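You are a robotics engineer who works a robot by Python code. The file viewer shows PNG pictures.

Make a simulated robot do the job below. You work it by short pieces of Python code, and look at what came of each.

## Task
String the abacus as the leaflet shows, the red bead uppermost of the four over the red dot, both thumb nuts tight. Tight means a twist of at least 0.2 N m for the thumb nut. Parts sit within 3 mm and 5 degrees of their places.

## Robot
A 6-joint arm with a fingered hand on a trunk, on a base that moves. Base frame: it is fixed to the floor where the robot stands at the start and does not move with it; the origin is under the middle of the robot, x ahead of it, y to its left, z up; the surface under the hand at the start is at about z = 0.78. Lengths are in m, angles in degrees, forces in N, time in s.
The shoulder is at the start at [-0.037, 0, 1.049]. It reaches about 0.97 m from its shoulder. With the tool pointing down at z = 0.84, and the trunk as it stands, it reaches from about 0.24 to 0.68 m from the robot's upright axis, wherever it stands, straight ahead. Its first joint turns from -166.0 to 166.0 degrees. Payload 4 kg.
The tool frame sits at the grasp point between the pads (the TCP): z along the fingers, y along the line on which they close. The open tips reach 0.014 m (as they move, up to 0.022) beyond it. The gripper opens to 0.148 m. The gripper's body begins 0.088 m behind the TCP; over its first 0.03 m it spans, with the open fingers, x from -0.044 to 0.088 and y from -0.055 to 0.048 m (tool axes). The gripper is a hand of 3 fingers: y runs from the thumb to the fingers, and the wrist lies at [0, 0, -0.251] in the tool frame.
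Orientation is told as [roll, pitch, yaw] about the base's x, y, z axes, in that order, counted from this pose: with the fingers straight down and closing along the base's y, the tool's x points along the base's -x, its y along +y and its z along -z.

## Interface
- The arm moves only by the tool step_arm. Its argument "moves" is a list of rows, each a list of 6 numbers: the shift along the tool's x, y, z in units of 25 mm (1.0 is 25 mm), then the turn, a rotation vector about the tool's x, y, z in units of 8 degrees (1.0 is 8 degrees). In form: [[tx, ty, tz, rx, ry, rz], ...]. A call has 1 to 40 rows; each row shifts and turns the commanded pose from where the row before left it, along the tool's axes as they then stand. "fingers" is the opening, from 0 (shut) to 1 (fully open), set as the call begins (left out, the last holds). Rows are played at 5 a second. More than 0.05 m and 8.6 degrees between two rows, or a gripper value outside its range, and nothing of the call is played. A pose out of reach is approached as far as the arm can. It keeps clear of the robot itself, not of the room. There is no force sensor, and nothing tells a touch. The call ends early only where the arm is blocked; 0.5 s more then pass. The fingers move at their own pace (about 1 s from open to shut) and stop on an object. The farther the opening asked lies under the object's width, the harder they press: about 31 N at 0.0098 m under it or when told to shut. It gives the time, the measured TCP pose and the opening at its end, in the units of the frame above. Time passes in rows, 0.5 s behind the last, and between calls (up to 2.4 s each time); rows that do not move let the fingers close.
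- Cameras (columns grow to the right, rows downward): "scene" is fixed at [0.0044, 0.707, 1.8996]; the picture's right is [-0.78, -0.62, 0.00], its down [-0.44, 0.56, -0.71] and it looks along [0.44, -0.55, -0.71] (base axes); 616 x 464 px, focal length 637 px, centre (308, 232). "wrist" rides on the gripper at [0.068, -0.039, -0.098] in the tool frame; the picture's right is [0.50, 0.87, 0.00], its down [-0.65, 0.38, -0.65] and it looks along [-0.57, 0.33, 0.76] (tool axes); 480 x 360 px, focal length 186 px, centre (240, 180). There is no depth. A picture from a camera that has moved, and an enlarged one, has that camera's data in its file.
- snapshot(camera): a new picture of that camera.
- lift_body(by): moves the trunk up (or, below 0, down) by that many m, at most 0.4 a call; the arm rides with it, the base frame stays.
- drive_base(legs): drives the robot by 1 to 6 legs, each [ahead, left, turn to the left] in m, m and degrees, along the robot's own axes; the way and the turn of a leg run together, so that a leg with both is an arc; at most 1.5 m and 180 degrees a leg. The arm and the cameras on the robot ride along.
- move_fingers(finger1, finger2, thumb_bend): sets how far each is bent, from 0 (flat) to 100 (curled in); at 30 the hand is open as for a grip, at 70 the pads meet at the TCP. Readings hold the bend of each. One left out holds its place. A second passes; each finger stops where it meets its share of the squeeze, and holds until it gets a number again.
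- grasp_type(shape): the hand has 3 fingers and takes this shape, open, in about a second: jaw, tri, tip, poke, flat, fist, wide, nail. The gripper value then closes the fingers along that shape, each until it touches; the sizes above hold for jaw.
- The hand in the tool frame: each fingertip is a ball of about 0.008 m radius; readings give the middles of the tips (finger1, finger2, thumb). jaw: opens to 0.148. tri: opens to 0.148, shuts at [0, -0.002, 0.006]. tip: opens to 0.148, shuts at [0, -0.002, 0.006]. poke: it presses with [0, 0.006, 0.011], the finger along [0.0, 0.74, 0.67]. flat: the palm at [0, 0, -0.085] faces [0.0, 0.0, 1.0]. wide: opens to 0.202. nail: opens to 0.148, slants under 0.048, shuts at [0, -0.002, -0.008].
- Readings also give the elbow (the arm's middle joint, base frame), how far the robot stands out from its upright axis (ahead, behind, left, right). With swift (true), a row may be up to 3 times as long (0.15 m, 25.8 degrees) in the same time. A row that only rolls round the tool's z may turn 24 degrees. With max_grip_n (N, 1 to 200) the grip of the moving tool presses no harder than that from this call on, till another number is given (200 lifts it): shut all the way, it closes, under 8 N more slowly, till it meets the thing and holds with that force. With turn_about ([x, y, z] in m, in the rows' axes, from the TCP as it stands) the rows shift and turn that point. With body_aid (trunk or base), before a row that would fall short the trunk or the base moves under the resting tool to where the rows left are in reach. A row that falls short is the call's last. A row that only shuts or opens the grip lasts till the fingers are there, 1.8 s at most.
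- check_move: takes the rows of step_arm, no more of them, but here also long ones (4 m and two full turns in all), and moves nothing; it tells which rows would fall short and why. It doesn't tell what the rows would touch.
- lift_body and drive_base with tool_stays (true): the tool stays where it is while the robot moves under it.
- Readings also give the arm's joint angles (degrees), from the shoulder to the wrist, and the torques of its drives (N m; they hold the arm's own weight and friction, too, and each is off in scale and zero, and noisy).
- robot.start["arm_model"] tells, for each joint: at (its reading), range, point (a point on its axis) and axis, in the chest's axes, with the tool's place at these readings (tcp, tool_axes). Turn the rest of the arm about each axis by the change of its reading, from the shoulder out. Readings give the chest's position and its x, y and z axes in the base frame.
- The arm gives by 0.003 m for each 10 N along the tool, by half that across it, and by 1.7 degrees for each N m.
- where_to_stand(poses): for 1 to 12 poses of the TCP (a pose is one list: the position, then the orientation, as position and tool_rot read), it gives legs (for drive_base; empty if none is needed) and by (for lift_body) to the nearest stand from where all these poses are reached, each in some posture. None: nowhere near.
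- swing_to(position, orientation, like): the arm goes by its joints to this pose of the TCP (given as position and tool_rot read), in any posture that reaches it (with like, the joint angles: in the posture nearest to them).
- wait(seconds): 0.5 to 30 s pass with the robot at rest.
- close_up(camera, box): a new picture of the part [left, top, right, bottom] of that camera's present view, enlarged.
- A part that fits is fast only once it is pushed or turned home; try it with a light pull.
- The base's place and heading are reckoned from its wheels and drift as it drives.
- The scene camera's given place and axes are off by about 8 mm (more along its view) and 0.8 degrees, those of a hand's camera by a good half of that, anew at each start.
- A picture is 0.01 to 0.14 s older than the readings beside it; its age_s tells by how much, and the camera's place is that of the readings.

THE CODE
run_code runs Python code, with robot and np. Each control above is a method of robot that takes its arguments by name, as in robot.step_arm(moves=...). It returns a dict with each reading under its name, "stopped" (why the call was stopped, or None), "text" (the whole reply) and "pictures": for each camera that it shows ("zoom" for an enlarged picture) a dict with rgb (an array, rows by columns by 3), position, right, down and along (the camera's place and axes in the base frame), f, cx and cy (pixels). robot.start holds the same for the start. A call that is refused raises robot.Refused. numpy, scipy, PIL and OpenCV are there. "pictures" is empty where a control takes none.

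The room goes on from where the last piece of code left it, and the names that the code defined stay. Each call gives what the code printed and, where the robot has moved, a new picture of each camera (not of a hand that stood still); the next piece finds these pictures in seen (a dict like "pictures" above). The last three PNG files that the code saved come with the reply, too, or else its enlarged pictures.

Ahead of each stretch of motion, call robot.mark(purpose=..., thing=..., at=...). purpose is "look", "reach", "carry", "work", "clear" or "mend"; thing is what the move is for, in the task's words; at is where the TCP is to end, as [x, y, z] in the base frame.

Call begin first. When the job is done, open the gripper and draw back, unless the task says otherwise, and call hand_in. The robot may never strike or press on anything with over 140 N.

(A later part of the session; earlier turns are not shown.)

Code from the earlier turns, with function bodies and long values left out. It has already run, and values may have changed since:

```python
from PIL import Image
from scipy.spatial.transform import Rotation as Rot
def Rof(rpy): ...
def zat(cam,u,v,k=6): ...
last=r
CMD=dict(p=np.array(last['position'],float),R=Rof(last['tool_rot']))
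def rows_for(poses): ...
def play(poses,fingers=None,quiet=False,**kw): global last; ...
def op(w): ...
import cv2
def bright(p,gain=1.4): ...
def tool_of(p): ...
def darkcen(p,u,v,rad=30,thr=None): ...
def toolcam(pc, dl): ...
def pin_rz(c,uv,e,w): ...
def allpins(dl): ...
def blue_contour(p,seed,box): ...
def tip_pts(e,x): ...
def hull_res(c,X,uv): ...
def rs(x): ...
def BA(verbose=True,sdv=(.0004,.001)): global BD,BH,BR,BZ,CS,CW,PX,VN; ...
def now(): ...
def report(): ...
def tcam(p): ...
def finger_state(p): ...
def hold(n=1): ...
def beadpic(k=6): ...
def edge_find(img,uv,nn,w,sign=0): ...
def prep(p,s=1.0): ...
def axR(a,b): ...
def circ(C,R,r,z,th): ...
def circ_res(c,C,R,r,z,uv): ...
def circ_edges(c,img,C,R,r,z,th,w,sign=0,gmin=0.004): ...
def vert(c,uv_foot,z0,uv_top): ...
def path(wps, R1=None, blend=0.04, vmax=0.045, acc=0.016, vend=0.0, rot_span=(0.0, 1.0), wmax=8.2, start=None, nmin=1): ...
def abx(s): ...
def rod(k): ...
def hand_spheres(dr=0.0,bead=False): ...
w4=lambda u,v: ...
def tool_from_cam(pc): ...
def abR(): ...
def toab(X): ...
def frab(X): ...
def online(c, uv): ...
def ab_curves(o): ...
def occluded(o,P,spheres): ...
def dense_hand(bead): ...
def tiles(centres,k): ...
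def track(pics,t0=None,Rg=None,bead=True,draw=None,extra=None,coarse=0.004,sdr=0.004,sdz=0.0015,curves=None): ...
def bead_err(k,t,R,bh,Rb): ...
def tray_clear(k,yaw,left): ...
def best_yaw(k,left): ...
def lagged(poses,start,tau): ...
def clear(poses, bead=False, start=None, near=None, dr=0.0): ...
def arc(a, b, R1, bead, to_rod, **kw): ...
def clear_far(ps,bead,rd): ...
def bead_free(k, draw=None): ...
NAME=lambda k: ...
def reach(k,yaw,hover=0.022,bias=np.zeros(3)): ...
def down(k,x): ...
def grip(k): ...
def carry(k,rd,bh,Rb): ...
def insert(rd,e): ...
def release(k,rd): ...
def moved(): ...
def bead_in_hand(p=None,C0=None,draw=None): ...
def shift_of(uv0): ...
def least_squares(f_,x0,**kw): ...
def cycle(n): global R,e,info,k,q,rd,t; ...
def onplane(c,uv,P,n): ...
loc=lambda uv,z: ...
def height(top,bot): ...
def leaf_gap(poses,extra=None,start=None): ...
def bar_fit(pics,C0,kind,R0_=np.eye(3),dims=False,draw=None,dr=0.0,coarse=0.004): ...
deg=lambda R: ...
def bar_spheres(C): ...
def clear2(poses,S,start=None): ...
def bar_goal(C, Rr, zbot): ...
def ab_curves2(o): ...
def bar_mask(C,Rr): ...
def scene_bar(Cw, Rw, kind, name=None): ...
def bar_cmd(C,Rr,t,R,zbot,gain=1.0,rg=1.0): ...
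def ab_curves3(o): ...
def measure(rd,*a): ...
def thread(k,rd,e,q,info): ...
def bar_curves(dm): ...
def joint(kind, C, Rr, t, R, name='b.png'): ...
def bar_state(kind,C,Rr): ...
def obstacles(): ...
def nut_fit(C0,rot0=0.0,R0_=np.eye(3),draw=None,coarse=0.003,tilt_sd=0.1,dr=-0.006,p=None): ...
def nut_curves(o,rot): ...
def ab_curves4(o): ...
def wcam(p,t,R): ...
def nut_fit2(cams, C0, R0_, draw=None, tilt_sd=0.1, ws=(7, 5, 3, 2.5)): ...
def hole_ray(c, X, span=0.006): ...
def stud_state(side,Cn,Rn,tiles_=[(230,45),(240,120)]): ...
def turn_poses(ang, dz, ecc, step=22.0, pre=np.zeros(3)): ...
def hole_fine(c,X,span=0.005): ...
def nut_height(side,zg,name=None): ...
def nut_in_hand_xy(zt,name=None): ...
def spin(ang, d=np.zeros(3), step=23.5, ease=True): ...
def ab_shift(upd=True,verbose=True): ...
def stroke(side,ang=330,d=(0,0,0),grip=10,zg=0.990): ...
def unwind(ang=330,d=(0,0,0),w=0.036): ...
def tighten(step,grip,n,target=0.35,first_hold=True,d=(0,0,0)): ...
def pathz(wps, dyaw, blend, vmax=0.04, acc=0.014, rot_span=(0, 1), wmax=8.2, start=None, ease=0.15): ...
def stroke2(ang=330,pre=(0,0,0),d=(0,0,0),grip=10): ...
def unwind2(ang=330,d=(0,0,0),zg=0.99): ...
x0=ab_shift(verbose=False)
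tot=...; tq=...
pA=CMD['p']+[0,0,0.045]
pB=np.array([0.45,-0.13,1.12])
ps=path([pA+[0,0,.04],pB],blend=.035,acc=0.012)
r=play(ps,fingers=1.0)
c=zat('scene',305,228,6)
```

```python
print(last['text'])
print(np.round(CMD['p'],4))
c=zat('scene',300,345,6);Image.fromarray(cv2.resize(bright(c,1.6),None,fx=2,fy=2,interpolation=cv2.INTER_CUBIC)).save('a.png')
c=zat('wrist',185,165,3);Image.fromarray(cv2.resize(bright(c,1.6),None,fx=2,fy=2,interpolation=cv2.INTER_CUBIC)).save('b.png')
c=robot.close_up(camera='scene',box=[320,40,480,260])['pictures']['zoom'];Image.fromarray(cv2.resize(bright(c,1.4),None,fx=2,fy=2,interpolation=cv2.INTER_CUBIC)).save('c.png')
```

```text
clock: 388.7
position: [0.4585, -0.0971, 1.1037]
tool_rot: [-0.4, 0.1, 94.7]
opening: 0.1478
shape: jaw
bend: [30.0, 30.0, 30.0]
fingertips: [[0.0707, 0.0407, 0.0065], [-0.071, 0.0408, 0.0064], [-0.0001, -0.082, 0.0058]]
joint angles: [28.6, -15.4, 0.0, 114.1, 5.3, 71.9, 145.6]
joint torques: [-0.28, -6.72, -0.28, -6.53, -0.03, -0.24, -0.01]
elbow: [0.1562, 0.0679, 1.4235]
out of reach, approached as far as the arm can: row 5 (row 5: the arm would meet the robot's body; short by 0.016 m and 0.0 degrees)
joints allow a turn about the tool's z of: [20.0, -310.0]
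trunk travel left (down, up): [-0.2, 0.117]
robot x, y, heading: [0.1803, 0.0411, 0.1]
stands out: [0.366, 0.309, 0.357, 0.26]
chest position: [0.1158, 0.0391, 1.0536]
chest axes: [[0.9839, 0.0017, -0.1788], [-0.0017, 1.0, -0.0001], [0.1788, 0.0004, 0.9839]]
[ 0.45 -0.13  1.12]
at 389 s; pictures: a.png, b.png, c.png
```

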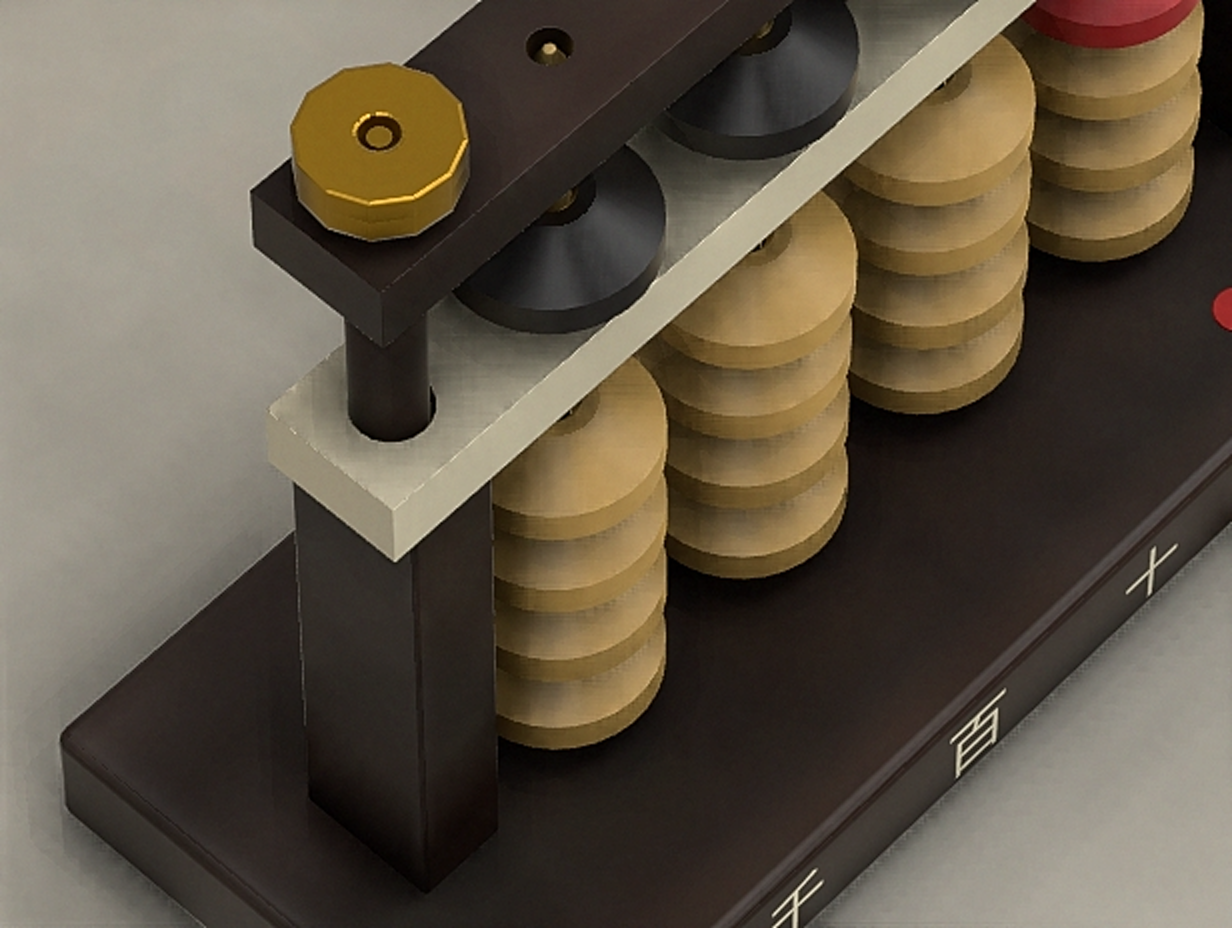

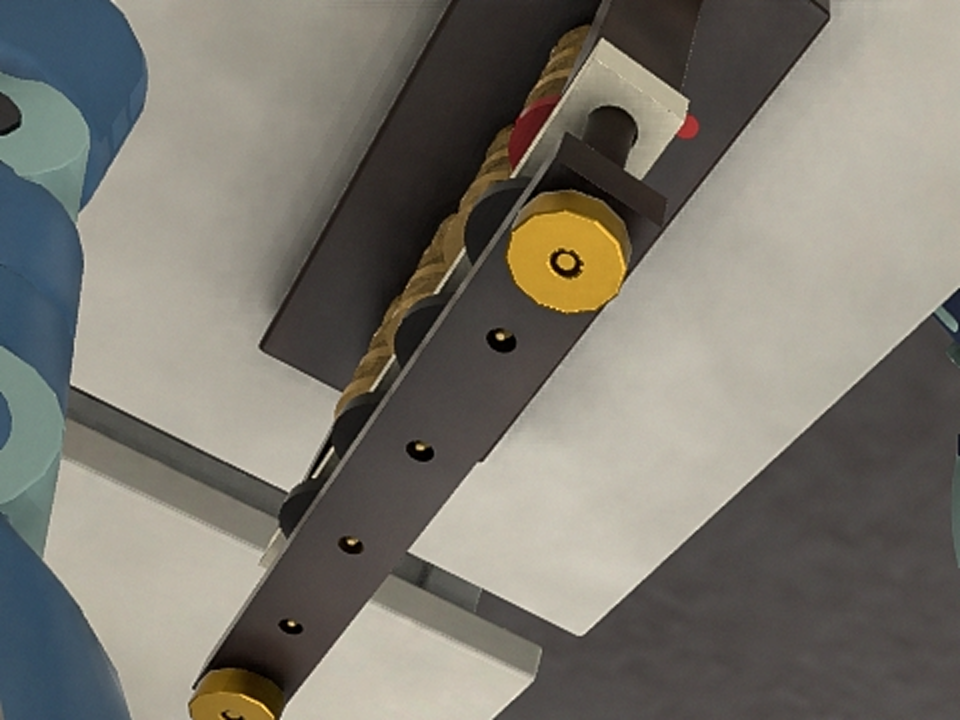

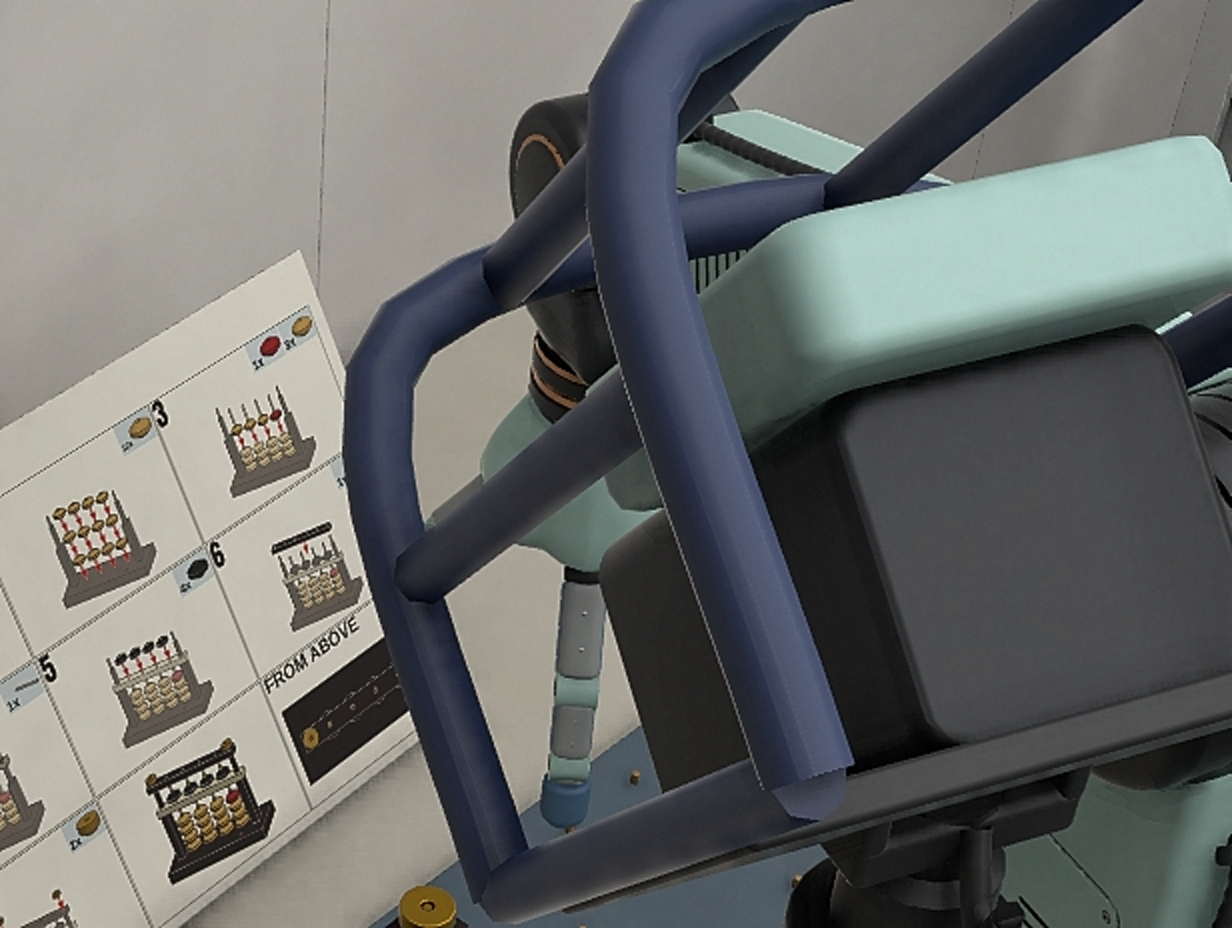

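Request:
hand_in()

```text
Handed in.
```

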